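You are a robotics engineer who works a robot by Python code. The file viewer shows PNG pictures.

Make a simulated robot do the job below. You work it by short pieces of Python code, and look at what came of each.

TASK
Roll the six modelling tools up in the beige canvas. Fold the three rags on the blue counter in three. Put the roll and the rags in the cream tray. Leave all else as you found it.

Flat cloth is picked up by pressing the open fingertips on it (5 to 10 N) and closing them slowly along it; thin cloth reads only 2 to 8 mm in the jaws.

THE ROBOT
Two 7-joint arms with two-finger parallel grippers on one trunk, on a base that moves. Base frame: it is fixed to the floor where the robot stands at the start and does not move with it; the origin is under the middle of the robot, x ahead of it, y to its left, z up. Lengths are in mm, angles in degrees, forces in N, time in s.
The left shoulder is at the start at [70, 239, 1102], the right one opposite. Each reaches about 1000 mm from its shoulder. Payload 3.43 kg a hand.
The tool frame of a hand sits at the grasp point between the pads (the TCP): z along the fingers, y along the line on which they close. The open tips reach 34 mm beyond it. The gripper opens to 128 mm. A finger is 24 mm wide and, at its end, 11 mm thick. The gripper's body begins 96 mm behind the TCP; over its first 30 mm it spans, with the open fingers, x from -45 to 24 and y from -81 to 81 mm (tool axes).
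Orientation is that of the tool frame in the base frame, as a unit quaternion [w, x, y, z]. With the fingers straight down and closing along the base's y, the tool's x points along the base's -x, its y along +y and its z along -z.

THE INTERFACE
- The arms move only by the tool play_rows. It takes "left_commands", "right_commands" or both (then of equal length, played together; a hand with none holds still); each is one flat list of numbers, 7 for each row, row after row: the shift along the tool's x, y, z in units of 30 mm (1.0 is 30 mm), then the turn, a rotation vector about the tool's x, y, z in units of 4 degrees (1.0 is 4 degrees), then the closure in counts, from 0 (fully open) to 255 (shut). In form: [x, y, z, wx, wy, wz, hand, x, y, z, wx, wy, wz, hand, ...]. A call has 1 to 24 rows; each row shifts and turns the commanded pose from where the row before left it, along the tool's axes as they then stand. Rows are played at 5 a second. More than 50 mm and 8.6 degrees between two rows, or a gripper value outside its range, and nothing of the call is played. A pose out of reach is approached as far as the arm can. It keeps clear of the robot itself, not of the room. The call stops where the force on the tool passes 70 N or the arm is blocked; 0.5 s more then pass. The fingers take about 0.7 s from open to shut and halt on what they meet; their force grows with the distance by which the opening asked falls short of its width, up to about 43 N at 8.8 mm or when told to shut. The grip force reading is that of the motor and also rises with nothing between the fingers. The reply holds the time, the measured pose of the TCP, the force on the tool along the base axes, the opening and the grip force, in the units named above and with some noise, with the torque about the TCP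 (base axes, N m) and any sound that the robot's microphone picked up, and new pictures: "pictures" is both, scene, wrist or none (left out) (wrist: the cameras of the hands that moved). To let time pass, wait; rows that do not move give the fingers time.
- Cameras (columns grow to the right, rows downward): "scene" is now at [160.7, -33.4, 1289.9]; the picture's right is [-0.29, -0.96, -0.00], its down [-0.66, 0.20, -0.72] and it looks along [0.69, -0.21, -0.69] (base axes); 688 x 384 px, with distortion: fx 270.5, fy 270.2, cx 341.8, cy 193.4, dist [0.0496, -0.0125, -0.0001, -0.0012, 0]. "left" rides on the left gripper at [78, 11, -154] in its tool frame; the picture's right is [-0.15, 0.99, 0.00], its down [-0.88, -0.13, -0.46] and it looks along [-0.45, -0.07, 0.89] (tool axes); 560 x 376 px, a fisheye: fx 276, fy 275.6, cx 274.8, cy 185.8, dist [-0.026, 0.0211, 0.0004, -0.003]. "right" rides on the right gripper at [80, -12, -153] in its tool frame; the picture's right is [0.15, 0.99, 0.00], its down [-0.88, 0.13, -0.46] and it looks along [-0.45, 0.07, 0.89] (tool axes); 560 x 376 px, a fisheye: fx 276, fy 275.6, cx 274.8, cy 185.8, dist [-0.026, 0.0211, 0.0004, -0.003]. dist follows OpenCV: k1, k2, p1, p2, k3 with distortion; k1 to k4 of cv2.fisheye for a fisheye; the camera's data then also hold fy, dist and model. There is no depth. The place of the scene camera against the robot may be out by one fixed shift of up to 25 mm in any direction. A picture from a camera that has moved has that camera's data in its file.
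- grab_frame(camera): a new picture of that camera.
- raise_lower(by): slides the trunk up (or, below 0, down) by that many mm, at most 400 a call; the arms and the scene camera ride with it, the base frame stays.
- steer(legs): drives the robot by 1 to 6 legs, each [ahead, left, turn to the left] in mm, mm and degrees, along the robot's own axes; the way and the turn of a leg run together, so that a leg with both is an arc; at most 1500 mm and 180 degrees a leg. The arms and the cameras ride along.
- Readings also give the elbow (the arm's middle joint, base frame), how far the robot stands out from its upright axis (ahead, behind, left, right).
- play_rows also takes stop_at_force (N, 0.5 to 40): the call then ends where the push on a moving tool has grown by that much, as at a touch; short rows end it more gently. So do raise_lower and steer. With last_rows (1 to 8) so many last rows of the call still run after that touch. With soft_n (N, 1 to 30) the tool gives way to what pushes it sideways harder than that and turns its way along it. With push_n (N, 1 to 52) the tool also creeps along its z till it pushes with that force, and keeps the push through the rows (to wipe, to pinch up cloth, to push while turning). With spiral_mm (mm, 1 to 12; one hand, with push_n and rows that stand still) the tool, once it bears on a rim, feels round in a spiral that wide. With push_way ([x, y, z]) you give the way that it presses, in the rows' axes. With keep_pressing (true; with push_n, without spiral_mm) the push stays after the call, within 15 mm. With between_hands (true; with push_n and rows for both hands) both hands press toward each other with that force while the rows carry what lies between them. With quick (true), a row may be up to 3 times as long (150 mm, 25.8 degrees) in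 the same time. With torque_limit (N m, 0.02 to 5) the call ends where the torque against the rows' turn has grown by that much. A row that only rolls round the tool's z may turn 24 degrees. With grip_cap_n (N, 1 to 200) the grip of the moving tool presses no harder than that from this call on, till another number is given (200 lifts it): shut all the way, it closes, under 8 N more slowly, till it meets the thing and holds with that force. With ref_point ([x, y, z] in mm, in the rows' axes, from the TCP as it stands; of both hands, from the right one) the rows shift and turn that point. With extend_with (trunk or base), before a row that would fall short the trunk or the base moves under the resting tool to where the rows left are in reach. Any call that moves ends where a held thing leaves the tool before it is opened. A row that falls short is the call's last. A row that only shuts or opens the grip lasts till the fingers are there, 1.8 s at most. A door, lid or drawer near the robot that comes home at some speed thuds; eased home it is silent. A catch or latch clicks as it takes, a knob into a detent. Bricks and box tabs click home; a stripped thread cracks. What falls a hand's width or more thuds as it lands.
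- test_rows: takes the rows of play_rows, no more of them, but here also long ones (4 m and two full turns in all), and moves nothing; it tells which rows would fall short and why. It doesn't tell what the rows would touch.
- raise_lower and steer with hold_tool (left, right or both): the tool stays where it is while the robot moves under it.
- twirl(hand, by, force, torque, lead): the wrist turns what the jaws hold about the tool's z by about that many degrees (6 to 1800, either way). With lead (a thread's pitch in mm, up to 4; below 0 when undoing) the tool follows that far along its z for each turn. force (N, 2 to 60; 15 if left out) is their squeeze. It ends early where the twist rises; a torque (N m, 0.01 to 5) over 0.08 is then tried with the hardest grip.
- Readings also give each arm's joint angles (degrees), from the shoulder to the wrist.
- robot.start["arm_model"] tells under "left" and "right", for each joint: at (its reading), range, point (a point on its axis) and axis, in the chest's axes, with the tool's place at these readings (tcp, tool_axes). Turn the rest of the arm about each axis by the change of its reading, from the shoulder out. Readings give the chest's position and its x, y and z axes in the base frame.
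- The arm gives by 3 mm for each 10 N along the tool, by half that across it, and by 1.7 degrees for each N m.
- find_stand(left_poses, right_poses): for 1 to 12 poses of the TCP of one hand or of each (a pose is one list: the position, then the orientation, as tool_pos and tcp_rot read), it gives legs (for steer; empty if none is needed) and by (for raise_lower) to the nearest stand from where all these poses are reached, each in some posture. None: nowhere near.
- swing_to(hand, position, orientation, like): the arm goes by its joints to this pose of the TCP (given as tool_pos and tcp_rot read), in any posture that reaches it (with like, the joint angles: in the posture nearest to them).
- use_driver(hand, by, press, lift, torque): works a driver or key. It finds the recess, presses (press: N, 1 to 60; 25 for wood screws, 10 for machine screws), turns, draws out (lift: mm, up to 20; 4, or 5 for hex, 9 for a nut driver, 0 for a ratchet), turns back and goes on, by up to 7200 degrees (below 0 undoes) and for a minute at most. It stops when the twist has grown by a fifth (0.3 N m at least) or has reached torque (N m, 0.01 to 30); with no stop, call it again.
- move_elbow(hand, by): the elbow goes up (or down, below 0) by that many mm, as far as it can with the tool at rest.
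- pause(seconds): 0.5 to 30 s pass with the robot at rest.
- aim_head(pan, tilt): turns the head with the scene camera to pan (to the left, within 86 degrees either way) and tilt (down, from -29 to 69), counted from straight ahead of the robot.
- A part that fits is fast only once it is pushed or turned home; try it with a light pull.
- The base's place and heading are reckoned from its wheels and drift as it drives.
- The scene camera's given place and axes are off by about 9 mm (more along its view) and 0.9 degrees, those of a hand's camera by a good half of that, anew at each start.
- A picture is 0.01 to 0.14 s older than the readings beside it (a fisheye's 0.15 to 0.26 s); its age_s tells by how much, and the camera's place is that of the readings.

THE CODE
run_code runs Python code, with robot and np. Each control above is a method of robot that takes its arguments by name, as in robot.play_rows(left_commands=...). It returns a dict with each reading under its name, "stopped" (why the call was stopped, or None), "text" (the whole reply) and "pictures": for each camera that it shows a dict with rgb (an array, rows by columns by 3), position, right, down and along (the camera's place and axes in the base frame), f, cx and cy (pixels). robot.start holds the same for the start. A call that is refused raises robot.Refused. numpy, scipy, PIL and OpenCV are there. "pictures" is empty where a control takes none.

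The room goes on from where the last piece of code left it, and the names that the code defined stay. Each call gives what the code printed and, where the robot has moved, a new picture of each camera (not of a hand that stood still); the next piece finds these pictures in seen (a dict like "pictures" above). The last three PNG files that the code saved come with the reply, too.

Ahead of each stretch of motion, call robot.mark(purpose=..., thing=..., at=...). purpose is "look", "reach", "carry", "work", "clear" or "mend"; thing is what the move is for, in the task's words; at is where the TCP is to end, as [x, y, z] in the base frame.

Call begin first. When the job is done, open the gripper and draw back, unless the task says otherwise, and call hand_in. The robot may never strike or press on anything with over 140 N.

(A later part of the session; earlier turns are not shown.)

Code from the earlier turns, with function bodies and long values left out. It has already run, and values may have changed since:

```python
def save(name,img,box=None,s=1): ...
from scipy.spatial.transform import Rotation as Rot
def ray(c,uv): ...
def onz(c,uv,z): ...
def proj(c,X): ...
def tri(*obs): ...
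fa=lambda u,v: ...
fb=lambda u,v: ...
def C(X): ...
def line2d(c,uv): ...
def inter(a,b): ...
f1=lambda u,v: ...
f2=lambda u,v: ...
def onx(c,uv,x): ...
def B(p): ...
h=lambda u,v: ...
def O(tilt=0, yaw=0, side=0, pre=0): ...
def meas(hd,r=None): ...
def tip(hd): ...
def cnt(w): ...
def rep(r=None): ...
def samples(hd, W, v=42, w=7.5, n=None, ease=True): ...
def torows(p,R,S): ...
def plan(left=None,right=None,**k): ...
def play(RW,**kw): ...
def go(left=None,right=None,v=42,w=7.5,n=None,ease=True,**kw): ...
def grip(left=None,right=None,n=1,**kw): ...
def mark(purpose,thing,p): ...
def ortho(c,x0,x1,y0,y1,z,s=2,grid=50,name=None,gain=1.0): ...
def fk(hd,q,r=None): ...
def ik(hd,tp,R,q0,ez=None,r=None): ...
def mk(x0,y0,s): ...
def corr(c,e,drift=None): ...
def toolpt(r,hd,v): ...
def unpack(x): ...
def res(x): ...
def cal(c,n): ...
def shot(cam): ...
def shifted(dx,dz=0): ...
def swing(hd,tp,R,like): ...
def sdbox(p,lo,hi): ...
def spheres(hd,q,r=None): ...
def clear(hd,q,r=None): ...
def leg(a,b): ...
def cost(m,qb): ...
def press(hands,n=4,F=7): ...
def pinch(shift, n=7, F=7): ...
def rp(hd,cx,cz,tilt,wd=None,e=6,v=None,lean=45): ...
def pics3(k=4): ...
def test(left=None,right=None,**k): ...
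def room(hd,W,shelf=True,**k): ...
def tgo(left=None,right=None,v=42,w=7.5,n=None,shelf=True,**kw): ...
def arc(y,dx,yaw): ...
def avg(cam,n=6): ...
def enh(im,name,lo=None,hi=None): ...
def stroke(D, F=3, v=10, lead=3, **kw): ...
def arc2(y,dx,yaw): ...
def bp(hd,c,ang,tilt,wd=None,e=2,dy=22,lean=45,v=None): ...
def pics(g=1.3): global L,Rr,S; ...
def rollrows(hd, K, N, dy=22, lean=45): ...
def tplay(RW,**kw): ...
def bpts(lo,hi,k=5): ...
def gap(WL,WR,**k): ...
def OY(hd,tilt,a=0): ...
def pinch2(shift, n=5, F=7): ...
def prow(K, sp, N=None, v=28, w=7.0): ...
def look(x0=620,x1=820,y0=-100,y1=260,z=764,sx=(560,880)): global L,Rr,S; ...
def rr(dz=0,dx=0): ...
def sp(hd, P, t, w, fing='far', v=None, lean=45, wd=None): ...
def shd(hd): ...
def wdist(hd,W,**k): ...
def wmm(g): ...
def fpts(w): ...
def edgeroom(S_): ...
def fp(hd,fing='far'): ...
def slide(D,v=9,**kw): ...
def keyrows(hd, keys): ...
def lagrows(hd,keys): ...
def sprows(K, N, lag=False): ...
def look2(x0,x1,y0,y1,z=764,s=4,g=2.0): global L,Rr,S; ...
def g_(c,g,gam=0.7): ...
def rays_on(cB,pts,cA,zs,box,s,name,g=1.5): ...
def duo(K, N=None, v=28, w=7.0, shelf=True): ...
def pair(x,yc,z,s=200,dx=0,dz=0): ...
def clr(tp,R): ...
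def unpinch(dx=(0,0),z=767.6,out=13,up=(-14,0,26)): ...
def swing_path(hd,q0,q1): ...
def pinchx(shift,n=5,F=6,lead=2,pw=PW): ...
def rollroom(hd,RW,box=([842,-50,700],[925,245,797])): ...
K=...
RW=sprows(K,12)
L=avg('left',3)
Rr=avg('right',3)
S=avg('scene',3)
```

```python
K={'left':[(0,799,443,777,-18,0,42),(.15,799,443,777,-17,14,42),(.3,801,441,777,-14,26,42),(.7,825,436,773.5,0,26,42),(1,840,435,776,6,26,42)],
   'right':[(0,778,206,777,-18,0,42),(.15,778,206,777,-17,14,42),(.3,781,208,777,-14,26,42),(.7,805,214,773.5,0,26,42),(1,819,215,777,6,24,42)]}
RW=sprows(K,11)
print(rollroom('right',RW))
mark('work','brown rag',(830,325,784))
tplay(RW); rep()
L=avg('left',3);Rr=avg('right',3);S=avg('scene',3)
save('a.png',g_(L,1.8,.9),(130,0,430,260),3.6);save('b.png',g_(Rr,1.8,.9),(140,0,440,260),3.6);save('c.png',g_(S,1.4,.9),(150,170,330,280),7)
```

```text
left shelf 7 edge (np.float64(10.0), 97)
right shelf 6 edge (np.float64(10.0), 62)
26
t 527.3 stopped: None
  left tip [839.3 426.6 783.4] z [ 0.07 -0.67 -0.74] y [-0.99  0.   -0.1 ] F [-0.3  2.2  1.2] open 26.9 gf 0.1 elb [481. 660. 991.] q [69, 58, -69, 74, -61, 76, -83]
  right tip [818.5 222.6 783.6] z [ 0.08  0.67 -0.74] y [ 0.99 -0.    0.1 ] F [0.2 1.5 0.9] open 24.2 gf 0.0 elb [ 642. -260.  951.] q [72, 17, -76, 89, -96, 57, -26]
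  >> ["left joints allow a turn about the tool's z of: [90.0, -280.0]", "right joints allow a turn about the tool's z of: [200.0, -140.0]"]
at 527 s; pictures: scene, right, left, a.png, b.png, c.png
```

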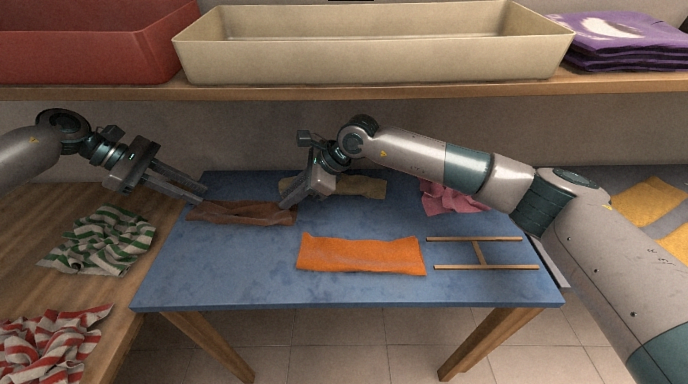

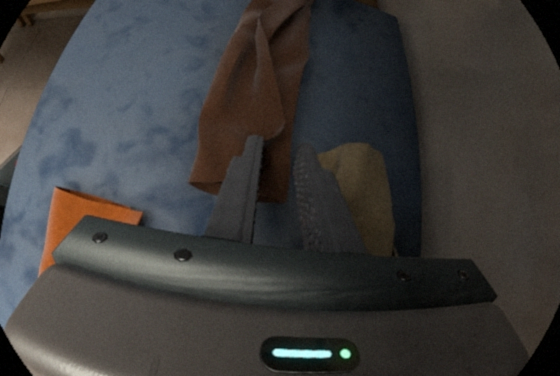

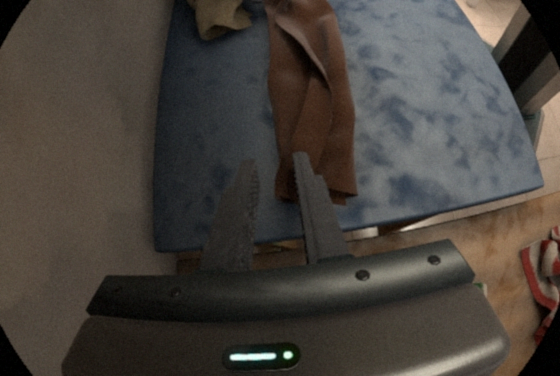

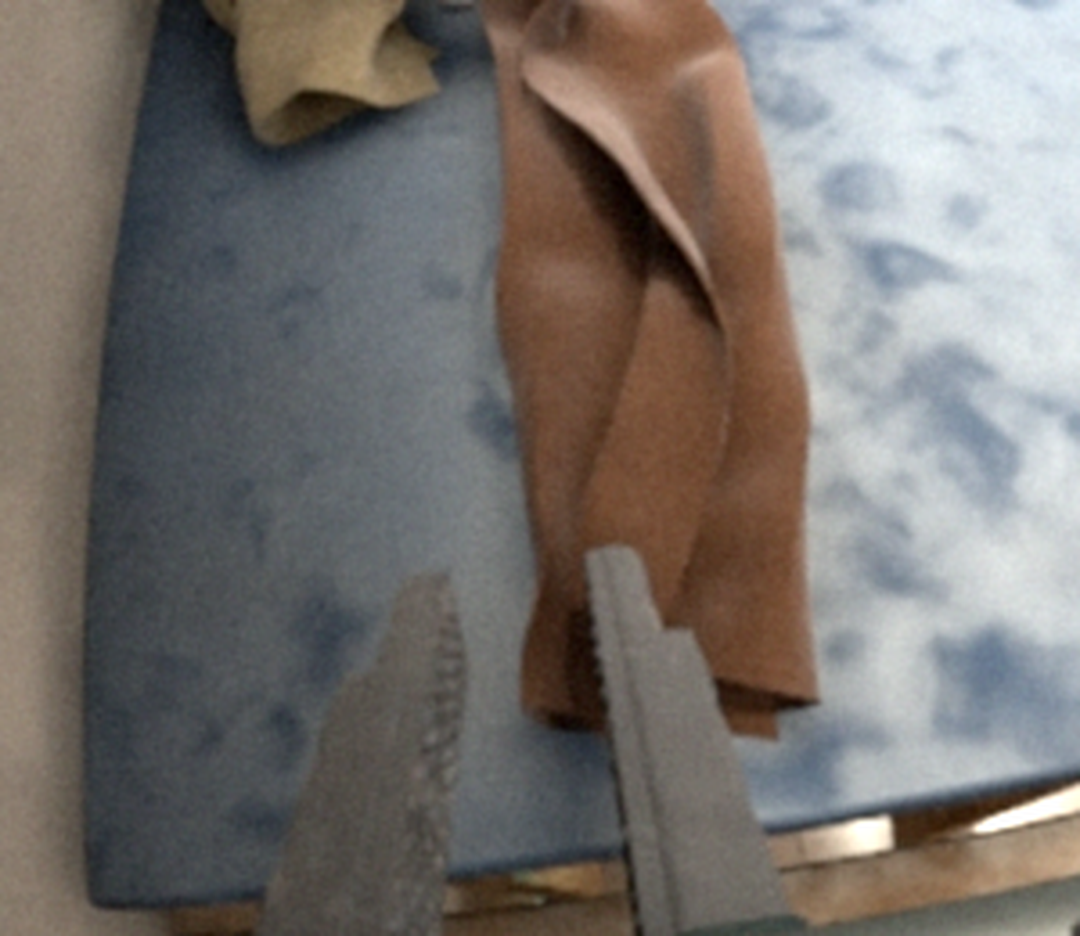

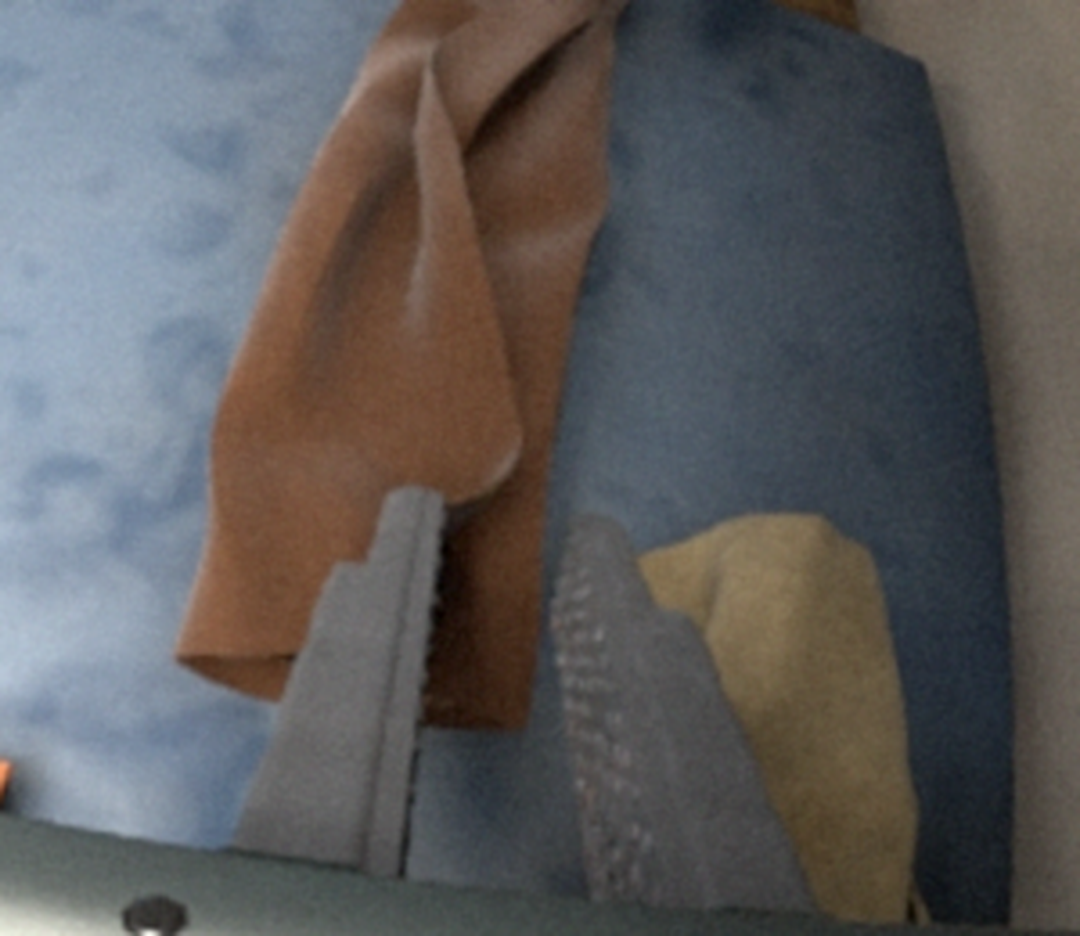

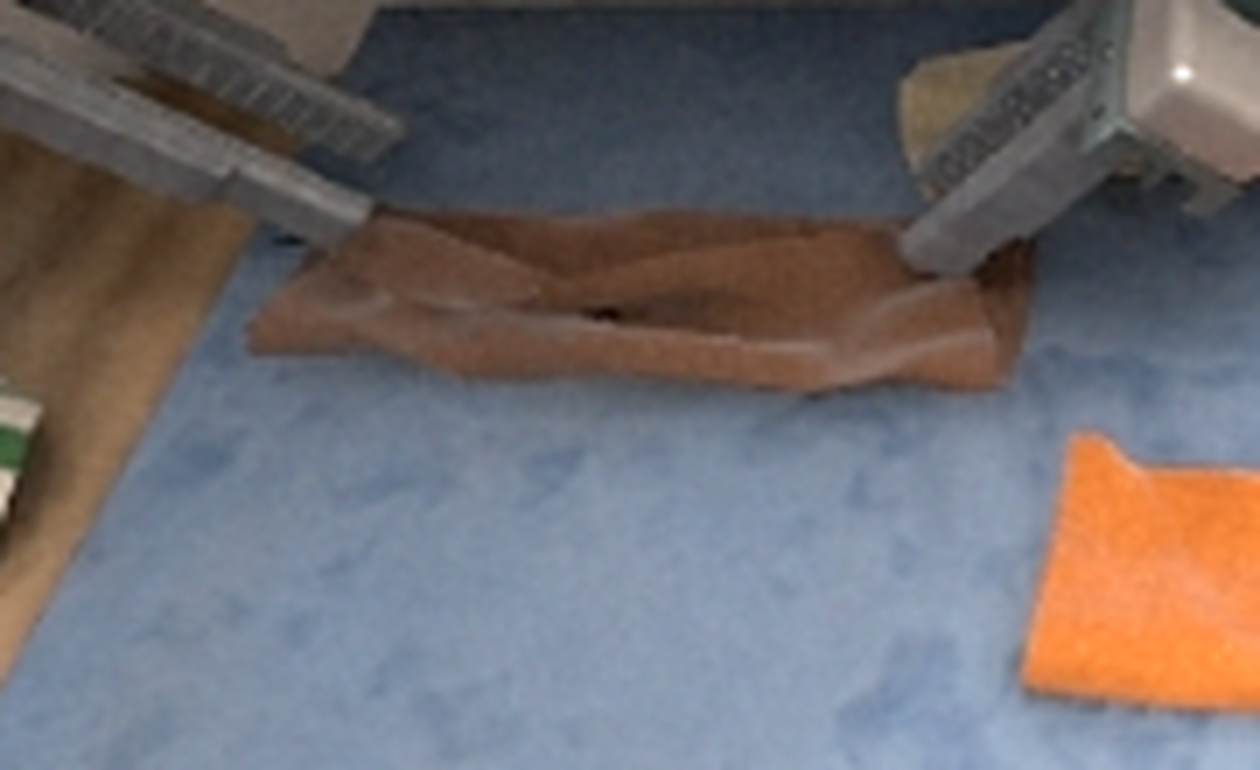

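```python
enh(ortho(L,730,870,240,480,768,s=5,grid=20,gain=1.5),'a.png');enh(ortho(Rr,730,870,160,400,768,s=5,grid=20,gain=1.5),'b.png');enh(ortho(S,700,880,140,500,766,s=3.5,grid=20),'c.png')
print(C(np.array(L['position'])),C(np.array(Rr['position'])))
```

```text
[806.9 494.8 981. ] [786.7 151.9 967.6]
at 527 s; pictures: a.png, b.png, c.png
```

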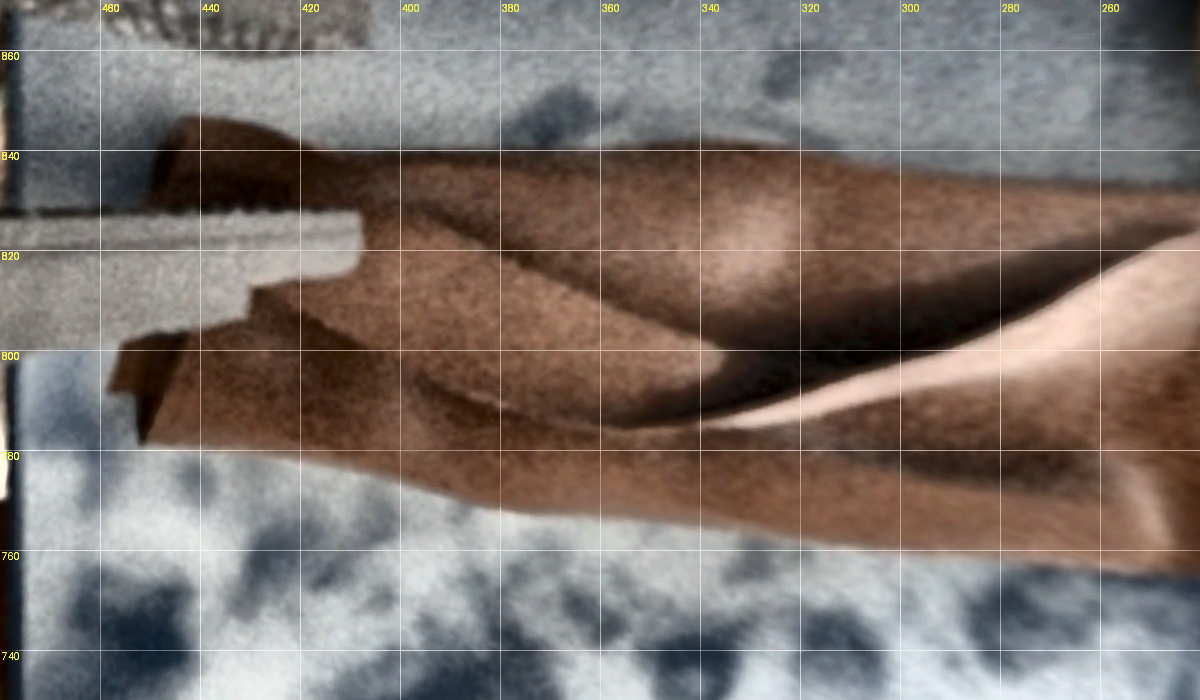

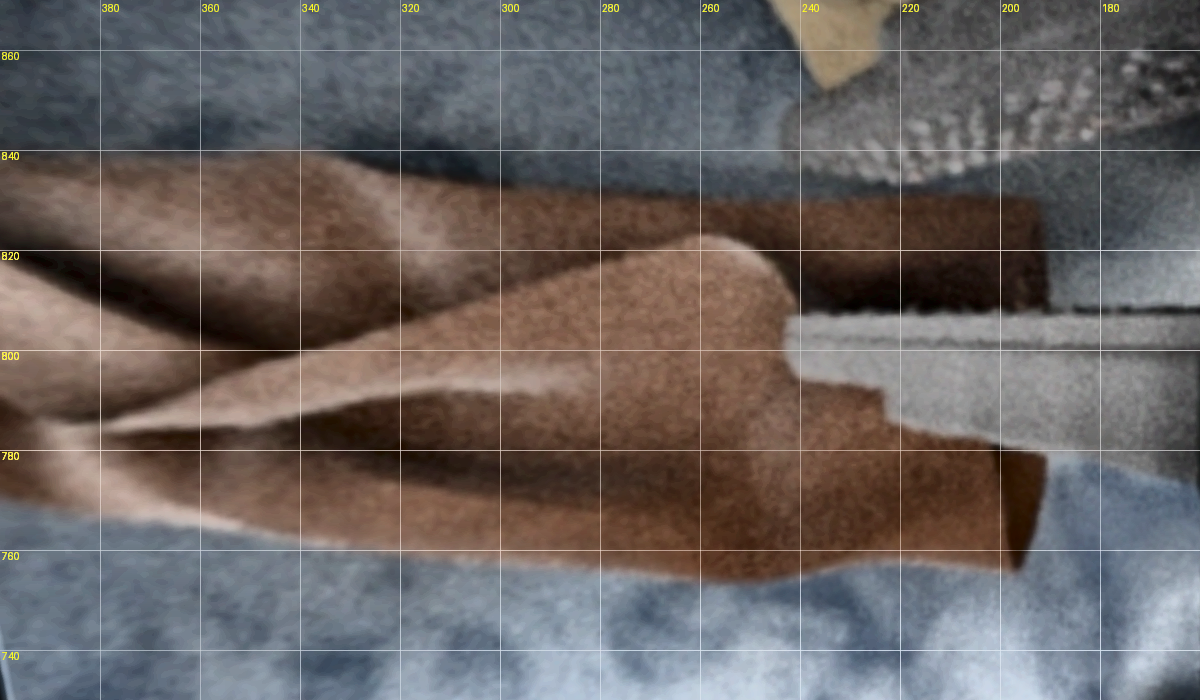

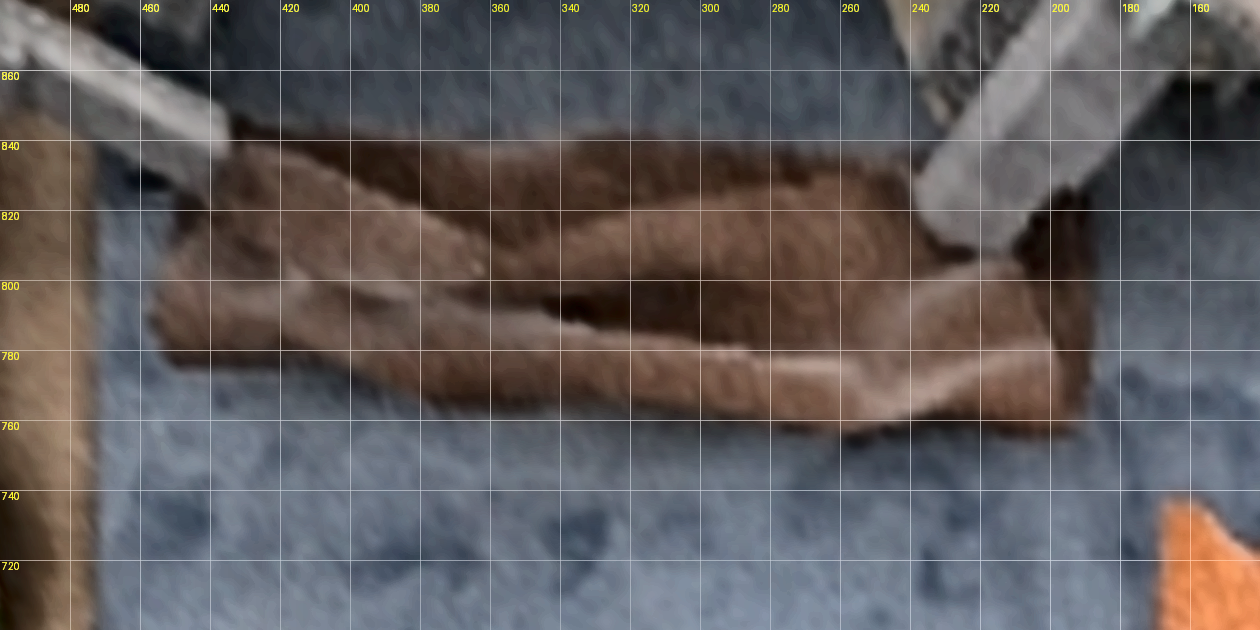

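```python
K={'left':[(0,840,435,776,6,26,42),(.35,838,436,793,4,26,47),(.7,805,400,800,2,18,49),(1,774,362,793,0,12,46)],
   'right':[(0,819,215,777,6,24,42),(.35,822,208,788,6,24,46),(.7,812,195,797,5,24,48),(1,795,185,799,4,24,48)]}
RW=sprows(K,7)
mark('mend','brown rag',(774,354,800))
tplay(RW); rep()
L=avg('left',3);Rr=avg('right',3);S=avg('scene',3)
enh(ortho(L,730,870,240,480,768,s=5,grid=20,gain=1.5),'a.png');enh(ortho(Rr,730,870,160,400,768,s=5,grid=20,gain=1.5),'b.png');save('c.png',g_(S,1.4,.9),(150,170,330,280),7)
```

```text
left shelf 2 edge (np.float64(18.2), 98)
right shelf 3 edge (np.float64(16.7), 78)
t 529.3 stopped: None
  left tip [773.9 354.3 800.9] z [ 0.   -0.72 -0.7 ] y [-1. -0.  0.] F [0.3 2.  0.3] open 13.3 gf 0.1 elb [456. 676. 990.] q [67, 62, -68, 92, -59, 71, -69]
  right tip [794.7 192.9 806.7] z [ 0.05  0.75 -0.66] y [ 1.   -0.    0.07] F [1.1 1.7 0.7] open 24.2 gf 0.0 elb [ 624. -306.  938.] q [70, 23, -72, 96, -91, 55, -28]
  >> ["left joints allow a turn about the tool's z of: [110.0, -270.0]", "right joints allow a turn about the tool's z of: [200.0, -140.0]"]
at 529 s; pictures: scene, right, left, a.png, b.png, c.png
```

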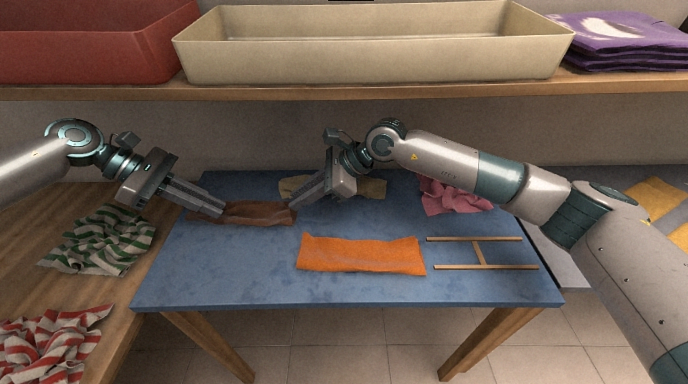

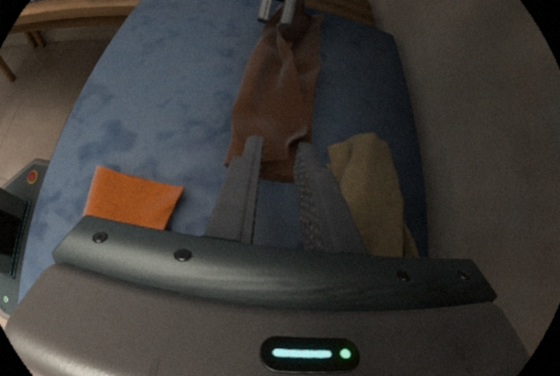

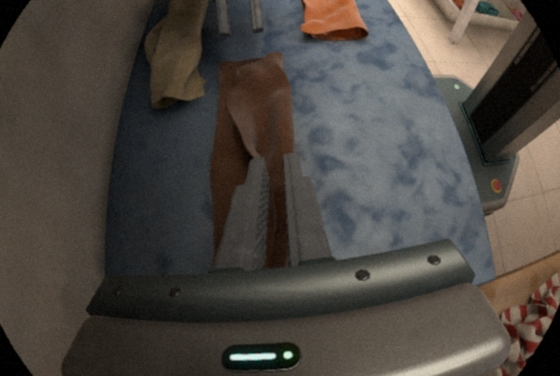

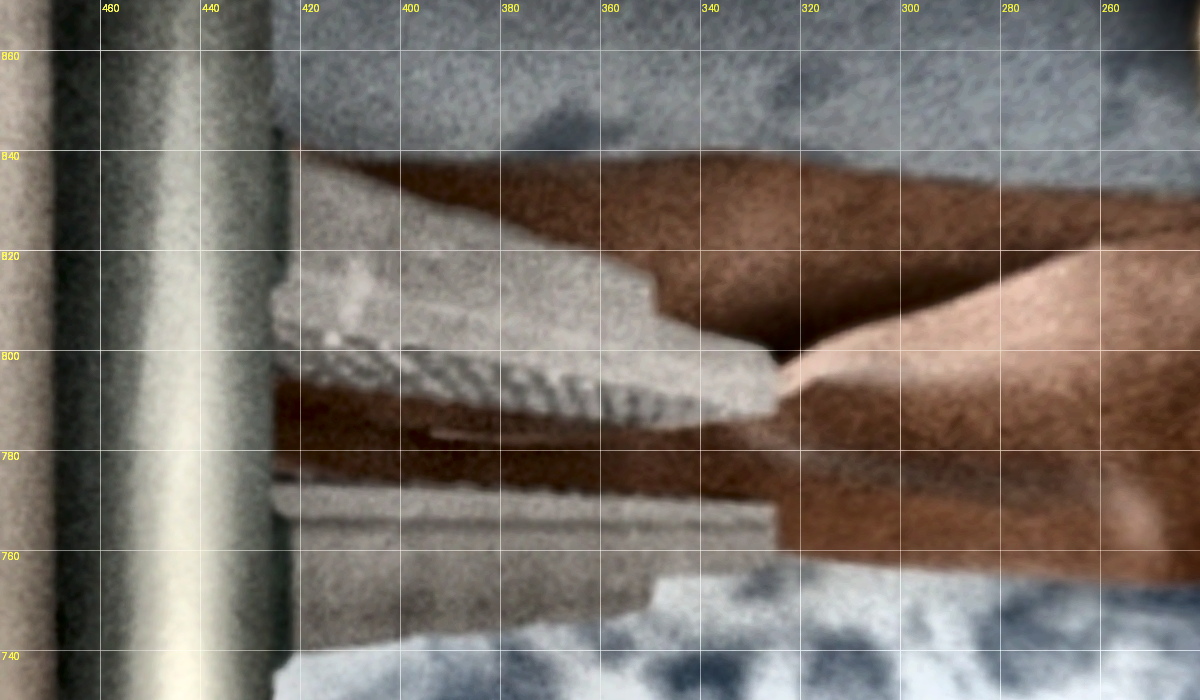

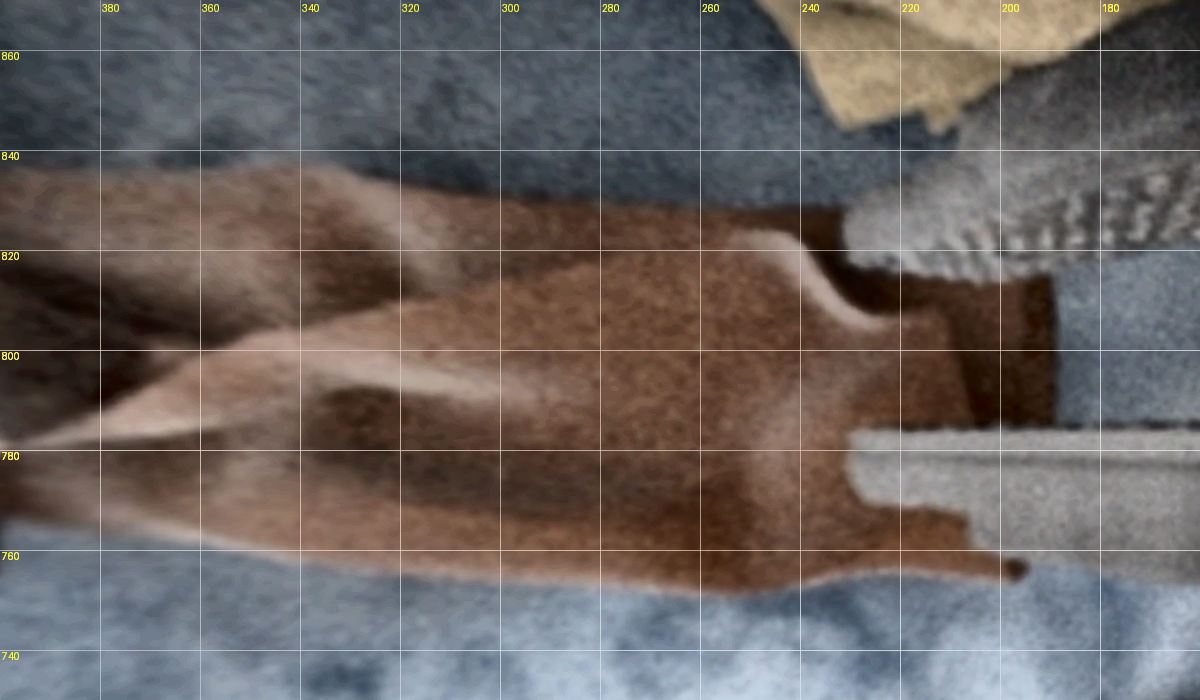

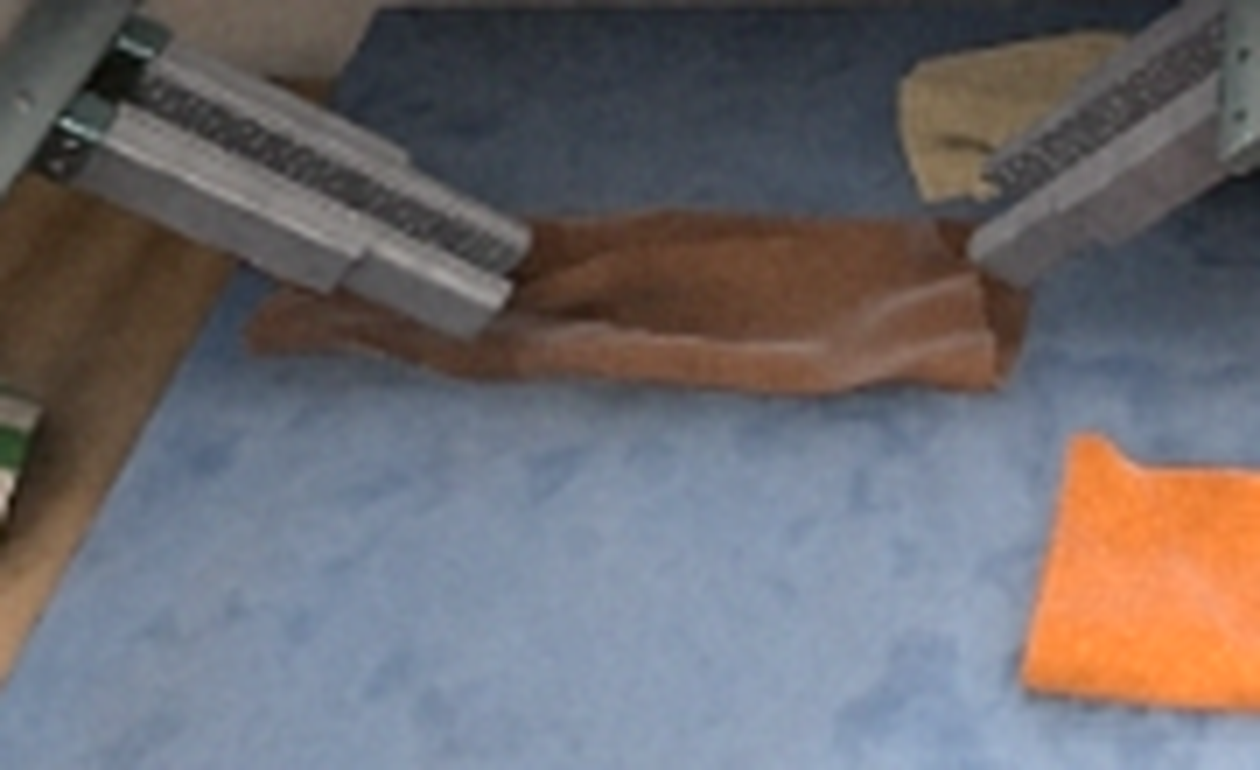

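```python
K={'left':[(0,774,362,793,0,12,46),(.25,767,352,785,0,0,44),(.42,770,351,776.5,0,0,43),(.8,798,355,775,0,0,43),(1,812,364,774.5,0,0,43)]}
RW=sprows(K,9); RW['left'][1:,6]=255
mark('work','brown rag',(812,356,782))
tplay(RW); rep()
L=avg('left',3);Rr=avg('right',3);S=avg('scene',3)
save('a.png',g_(L,1.8,.9),(130,0,430,290),3.3);enh(ortho(Rr,730,870,200,480,768,s=5,grid=20,gain=1.5),'b.png');save('c.png',g_(S,1.4,.9),(150,170,330,280),7)
```

```text
left shelf 1 edge (np.float64(13.5), 85)
t 531.6 stopped: None
  left tip [812.5 356.5 782.2] z [ 0.   -0.68 -0.73] y [-1. -0.  0.] F [-0.5  1.2  0.7] open 0.0 gf 29.8 elb [490. 653. 986.] q [69, 56, -70, 83, -62, 74, -71]
  right tip [794.5 193.1 806.9] z [ 0.05  0.74 -0.67] y [ 1.   -0.    0.07] F [0.5 1.7 0.5] open 24.2 gf 0.1 elb [ 624. -306.  938.] q [70, 23, -73, 96, -91, 55, -28]
  >> ["left joints allow a turn about the tool's z of: [100.0, -270.0]"]
at 532 s; pictures: scene, left, a.png, b.png, c.png
```

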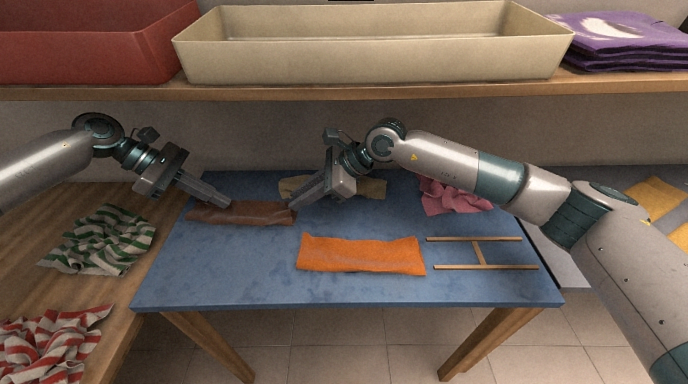

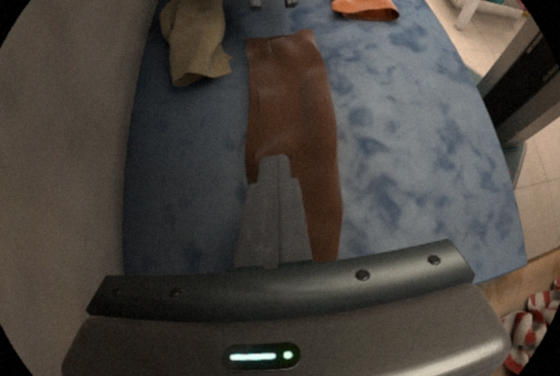

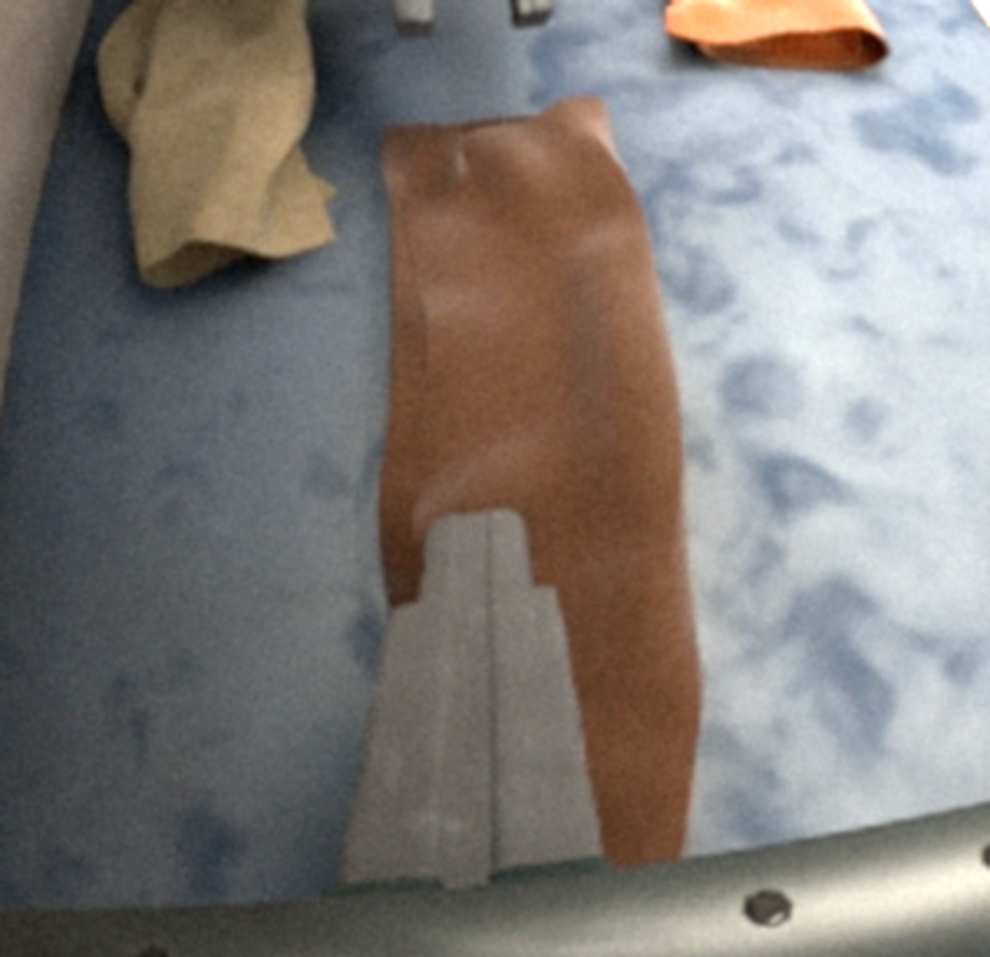

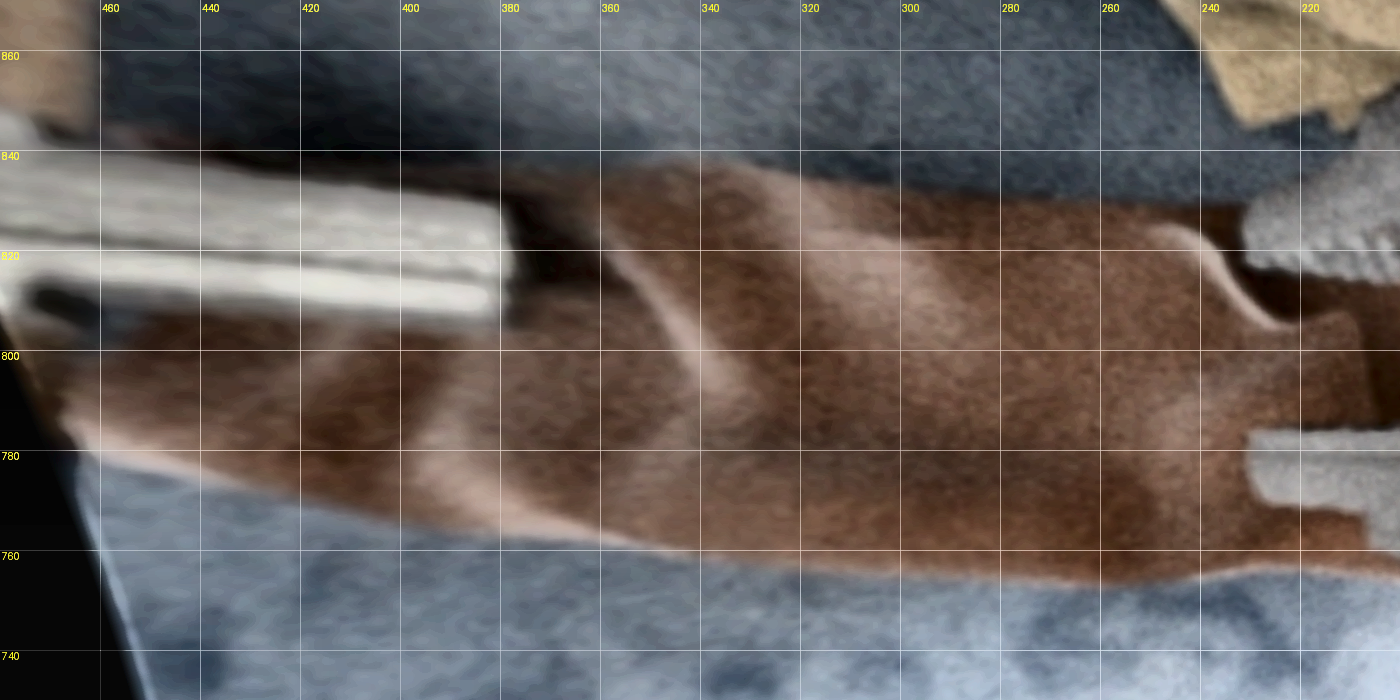

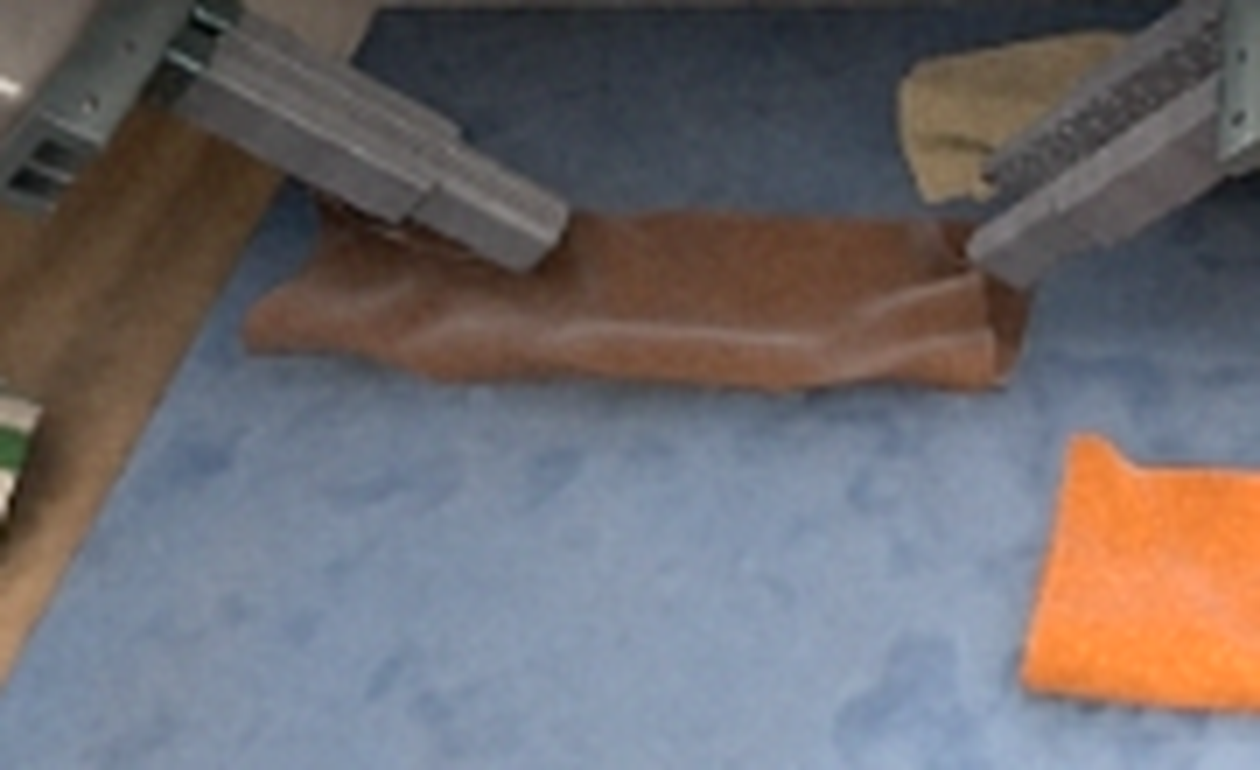

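```python
K={'left':[(0,812,364,774.5,0,0,43),(.3,821,395,775,0,0,43),(.6,832,428,775,0,0,43),(.8,838,450,780,0,0,45),(1,826,470,797,2,0,49)]}
RW=sprows(K,9); RW['left'][:,6]=255
mark('work','brown rag',(826,463,805))
tplay(RW); rep()
L=avg('left',3);Rr=avg('right',3);S=avg('scene',3)
save('a.png',g_(L,1.8,.9),(160,0,400,220),4.3);enh(ortho(Rr,730,870,180,480,768,s=4.5,grid=20,gain=1.5),'b.png');save('c.png',g_(S,1.4,.9),(150,170,330,280),7)
```

```text
left shelf 8 edge (np.float64(13.7), 86)
t 534.1 stopped: None
  left tip [825.4 462.4 805.5] z [ 0.03 -0.75 -0.66] y [-1.   -0.   -0.04] F [ 0.9  1.5 -0.4] open 0.0 gf 30.3 elb [476. 662. 990.] q [68, 58, -65, 66, -54, 85, -88]
  right tip [794.4 193.2 807. ] z [ 0.05  0.75 -0.66] y [ 1.   -0.    0.07] F [0.3 1.5 0.5] open 24.2 gf 0.0 elb [ 623. -307.  938.] q [70, 23, -73, 96, -91, 55, -28]
  >> ["left joints allow a turn about the tool's z of: [90.0, -280.0]"]
at 534 s; pictures: scene, left, a.png, b.png, c.png
```

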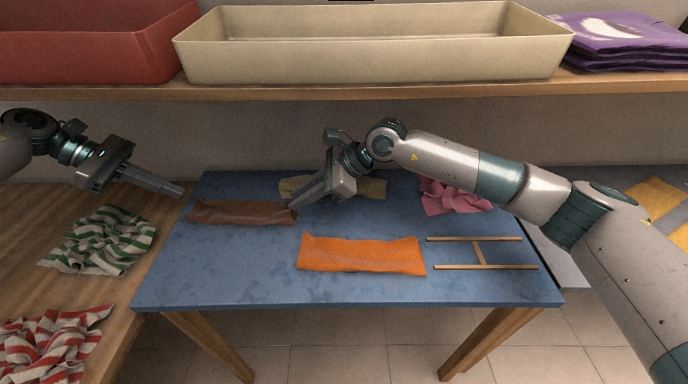

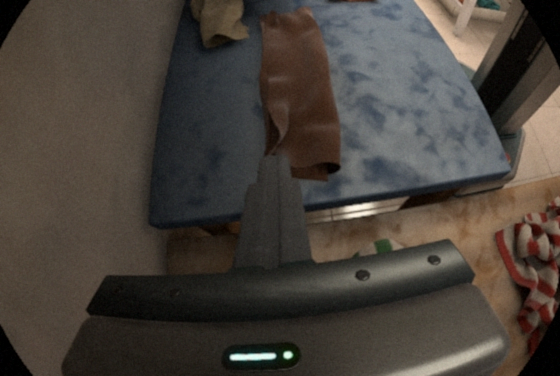

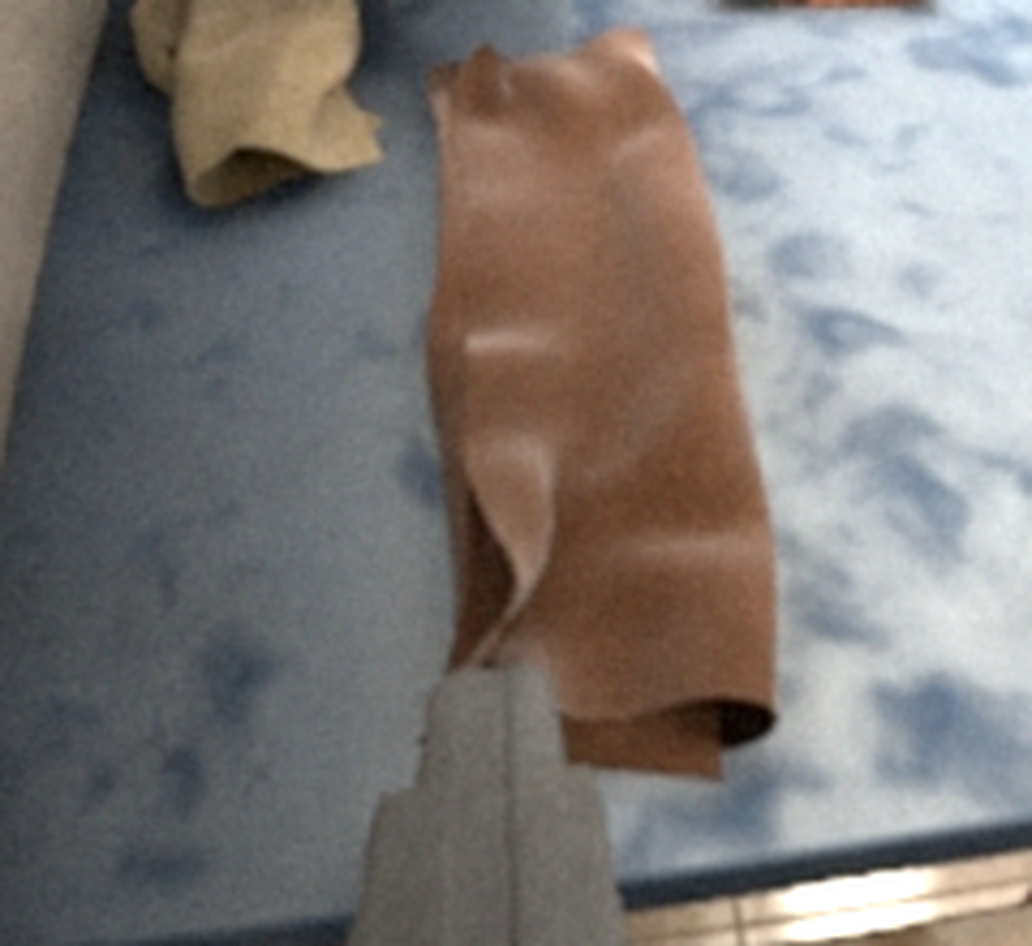

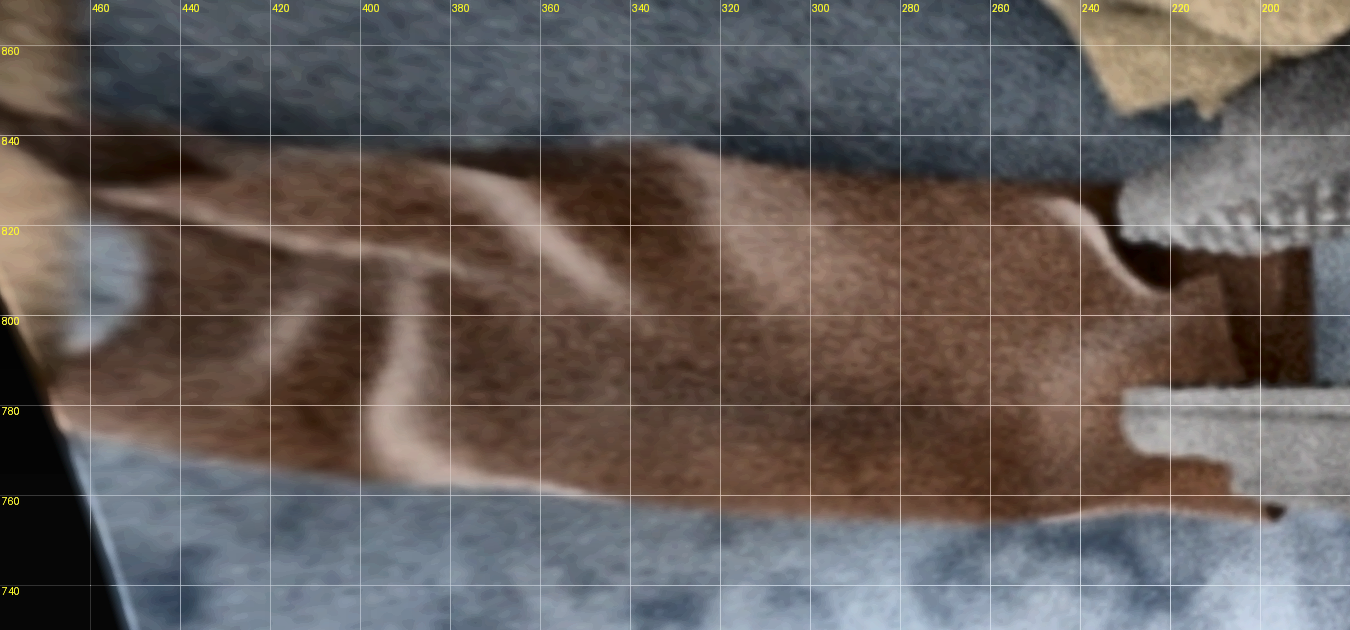

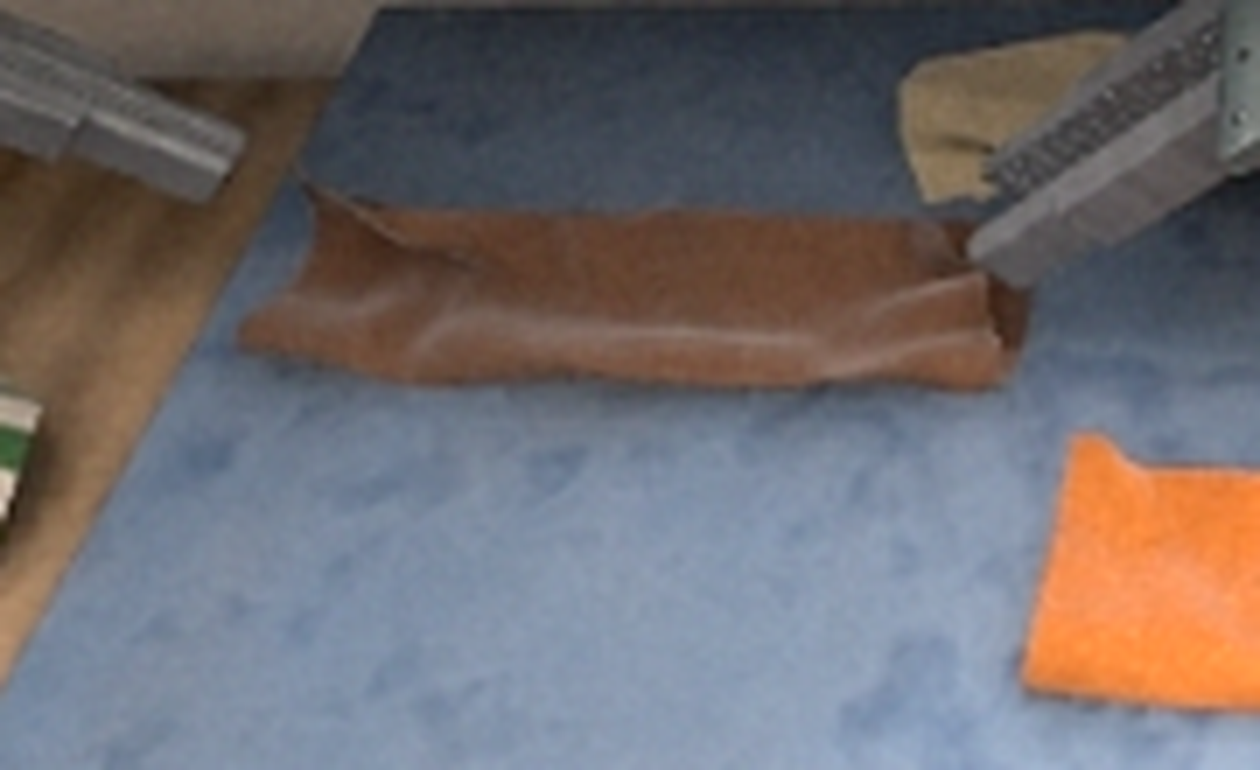

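```python
K={'left':[(0,826,470,797,2,0,49),(.17,804,460,796,0,0,48),(.36,797,428,788,0,0,46),(.48,803,422,776.5,0,0,43),(.72,835,424,774,0,0,43),(.86,853,427,773,0,0,43),(1,862,436,790,0,0,47)]}
RW=sprows(K,14); RW['left'][:,6]=255
mark('work','brown rag',(862,428,798))
tplay(RW); rep()
L=avg('left',3);Rr=avg('right',3);S=avg('scene',3)
save('a.png',g_(L,1.8,.9),(200,0,440,240),4.0);enh(ortho(Rr,730,870,180,480,768,s=4.5,grid=20,gain=1.5),'b.png');save('c.png',g_(S,1.4,.9),(150,170,330,280),7)
```

```text
left shelf 5 edge (np.float64(12.2), 104)
t 537.3 stopped: None
  left tip [862.2 428.2 797.8] z [-0.01 -0.73 -0.68] y [-1.    0.01  0.  ] F [1.3 2.1 0.7] open 0.0 gf 29.6 elb [521. 628. 989.] q [72, 51, -68, 59, -57, 86, -86]
  right tip [794.5 193.  806.9] z [ 0.05  0.74 -0.67] y [ 1.   -0.    0.07] F [0.5 1.6 0.6] open 24.2 gf 0.1 elb [ 624. -306.  938.] q [70, 23, -72, 96, -91, 55, -28]
  >> ["left joints allow a turn about the tool's z of: [90.0, -270.0]"]
at 537 s; pictures: scene, left, a.png, b.png, c.png
```

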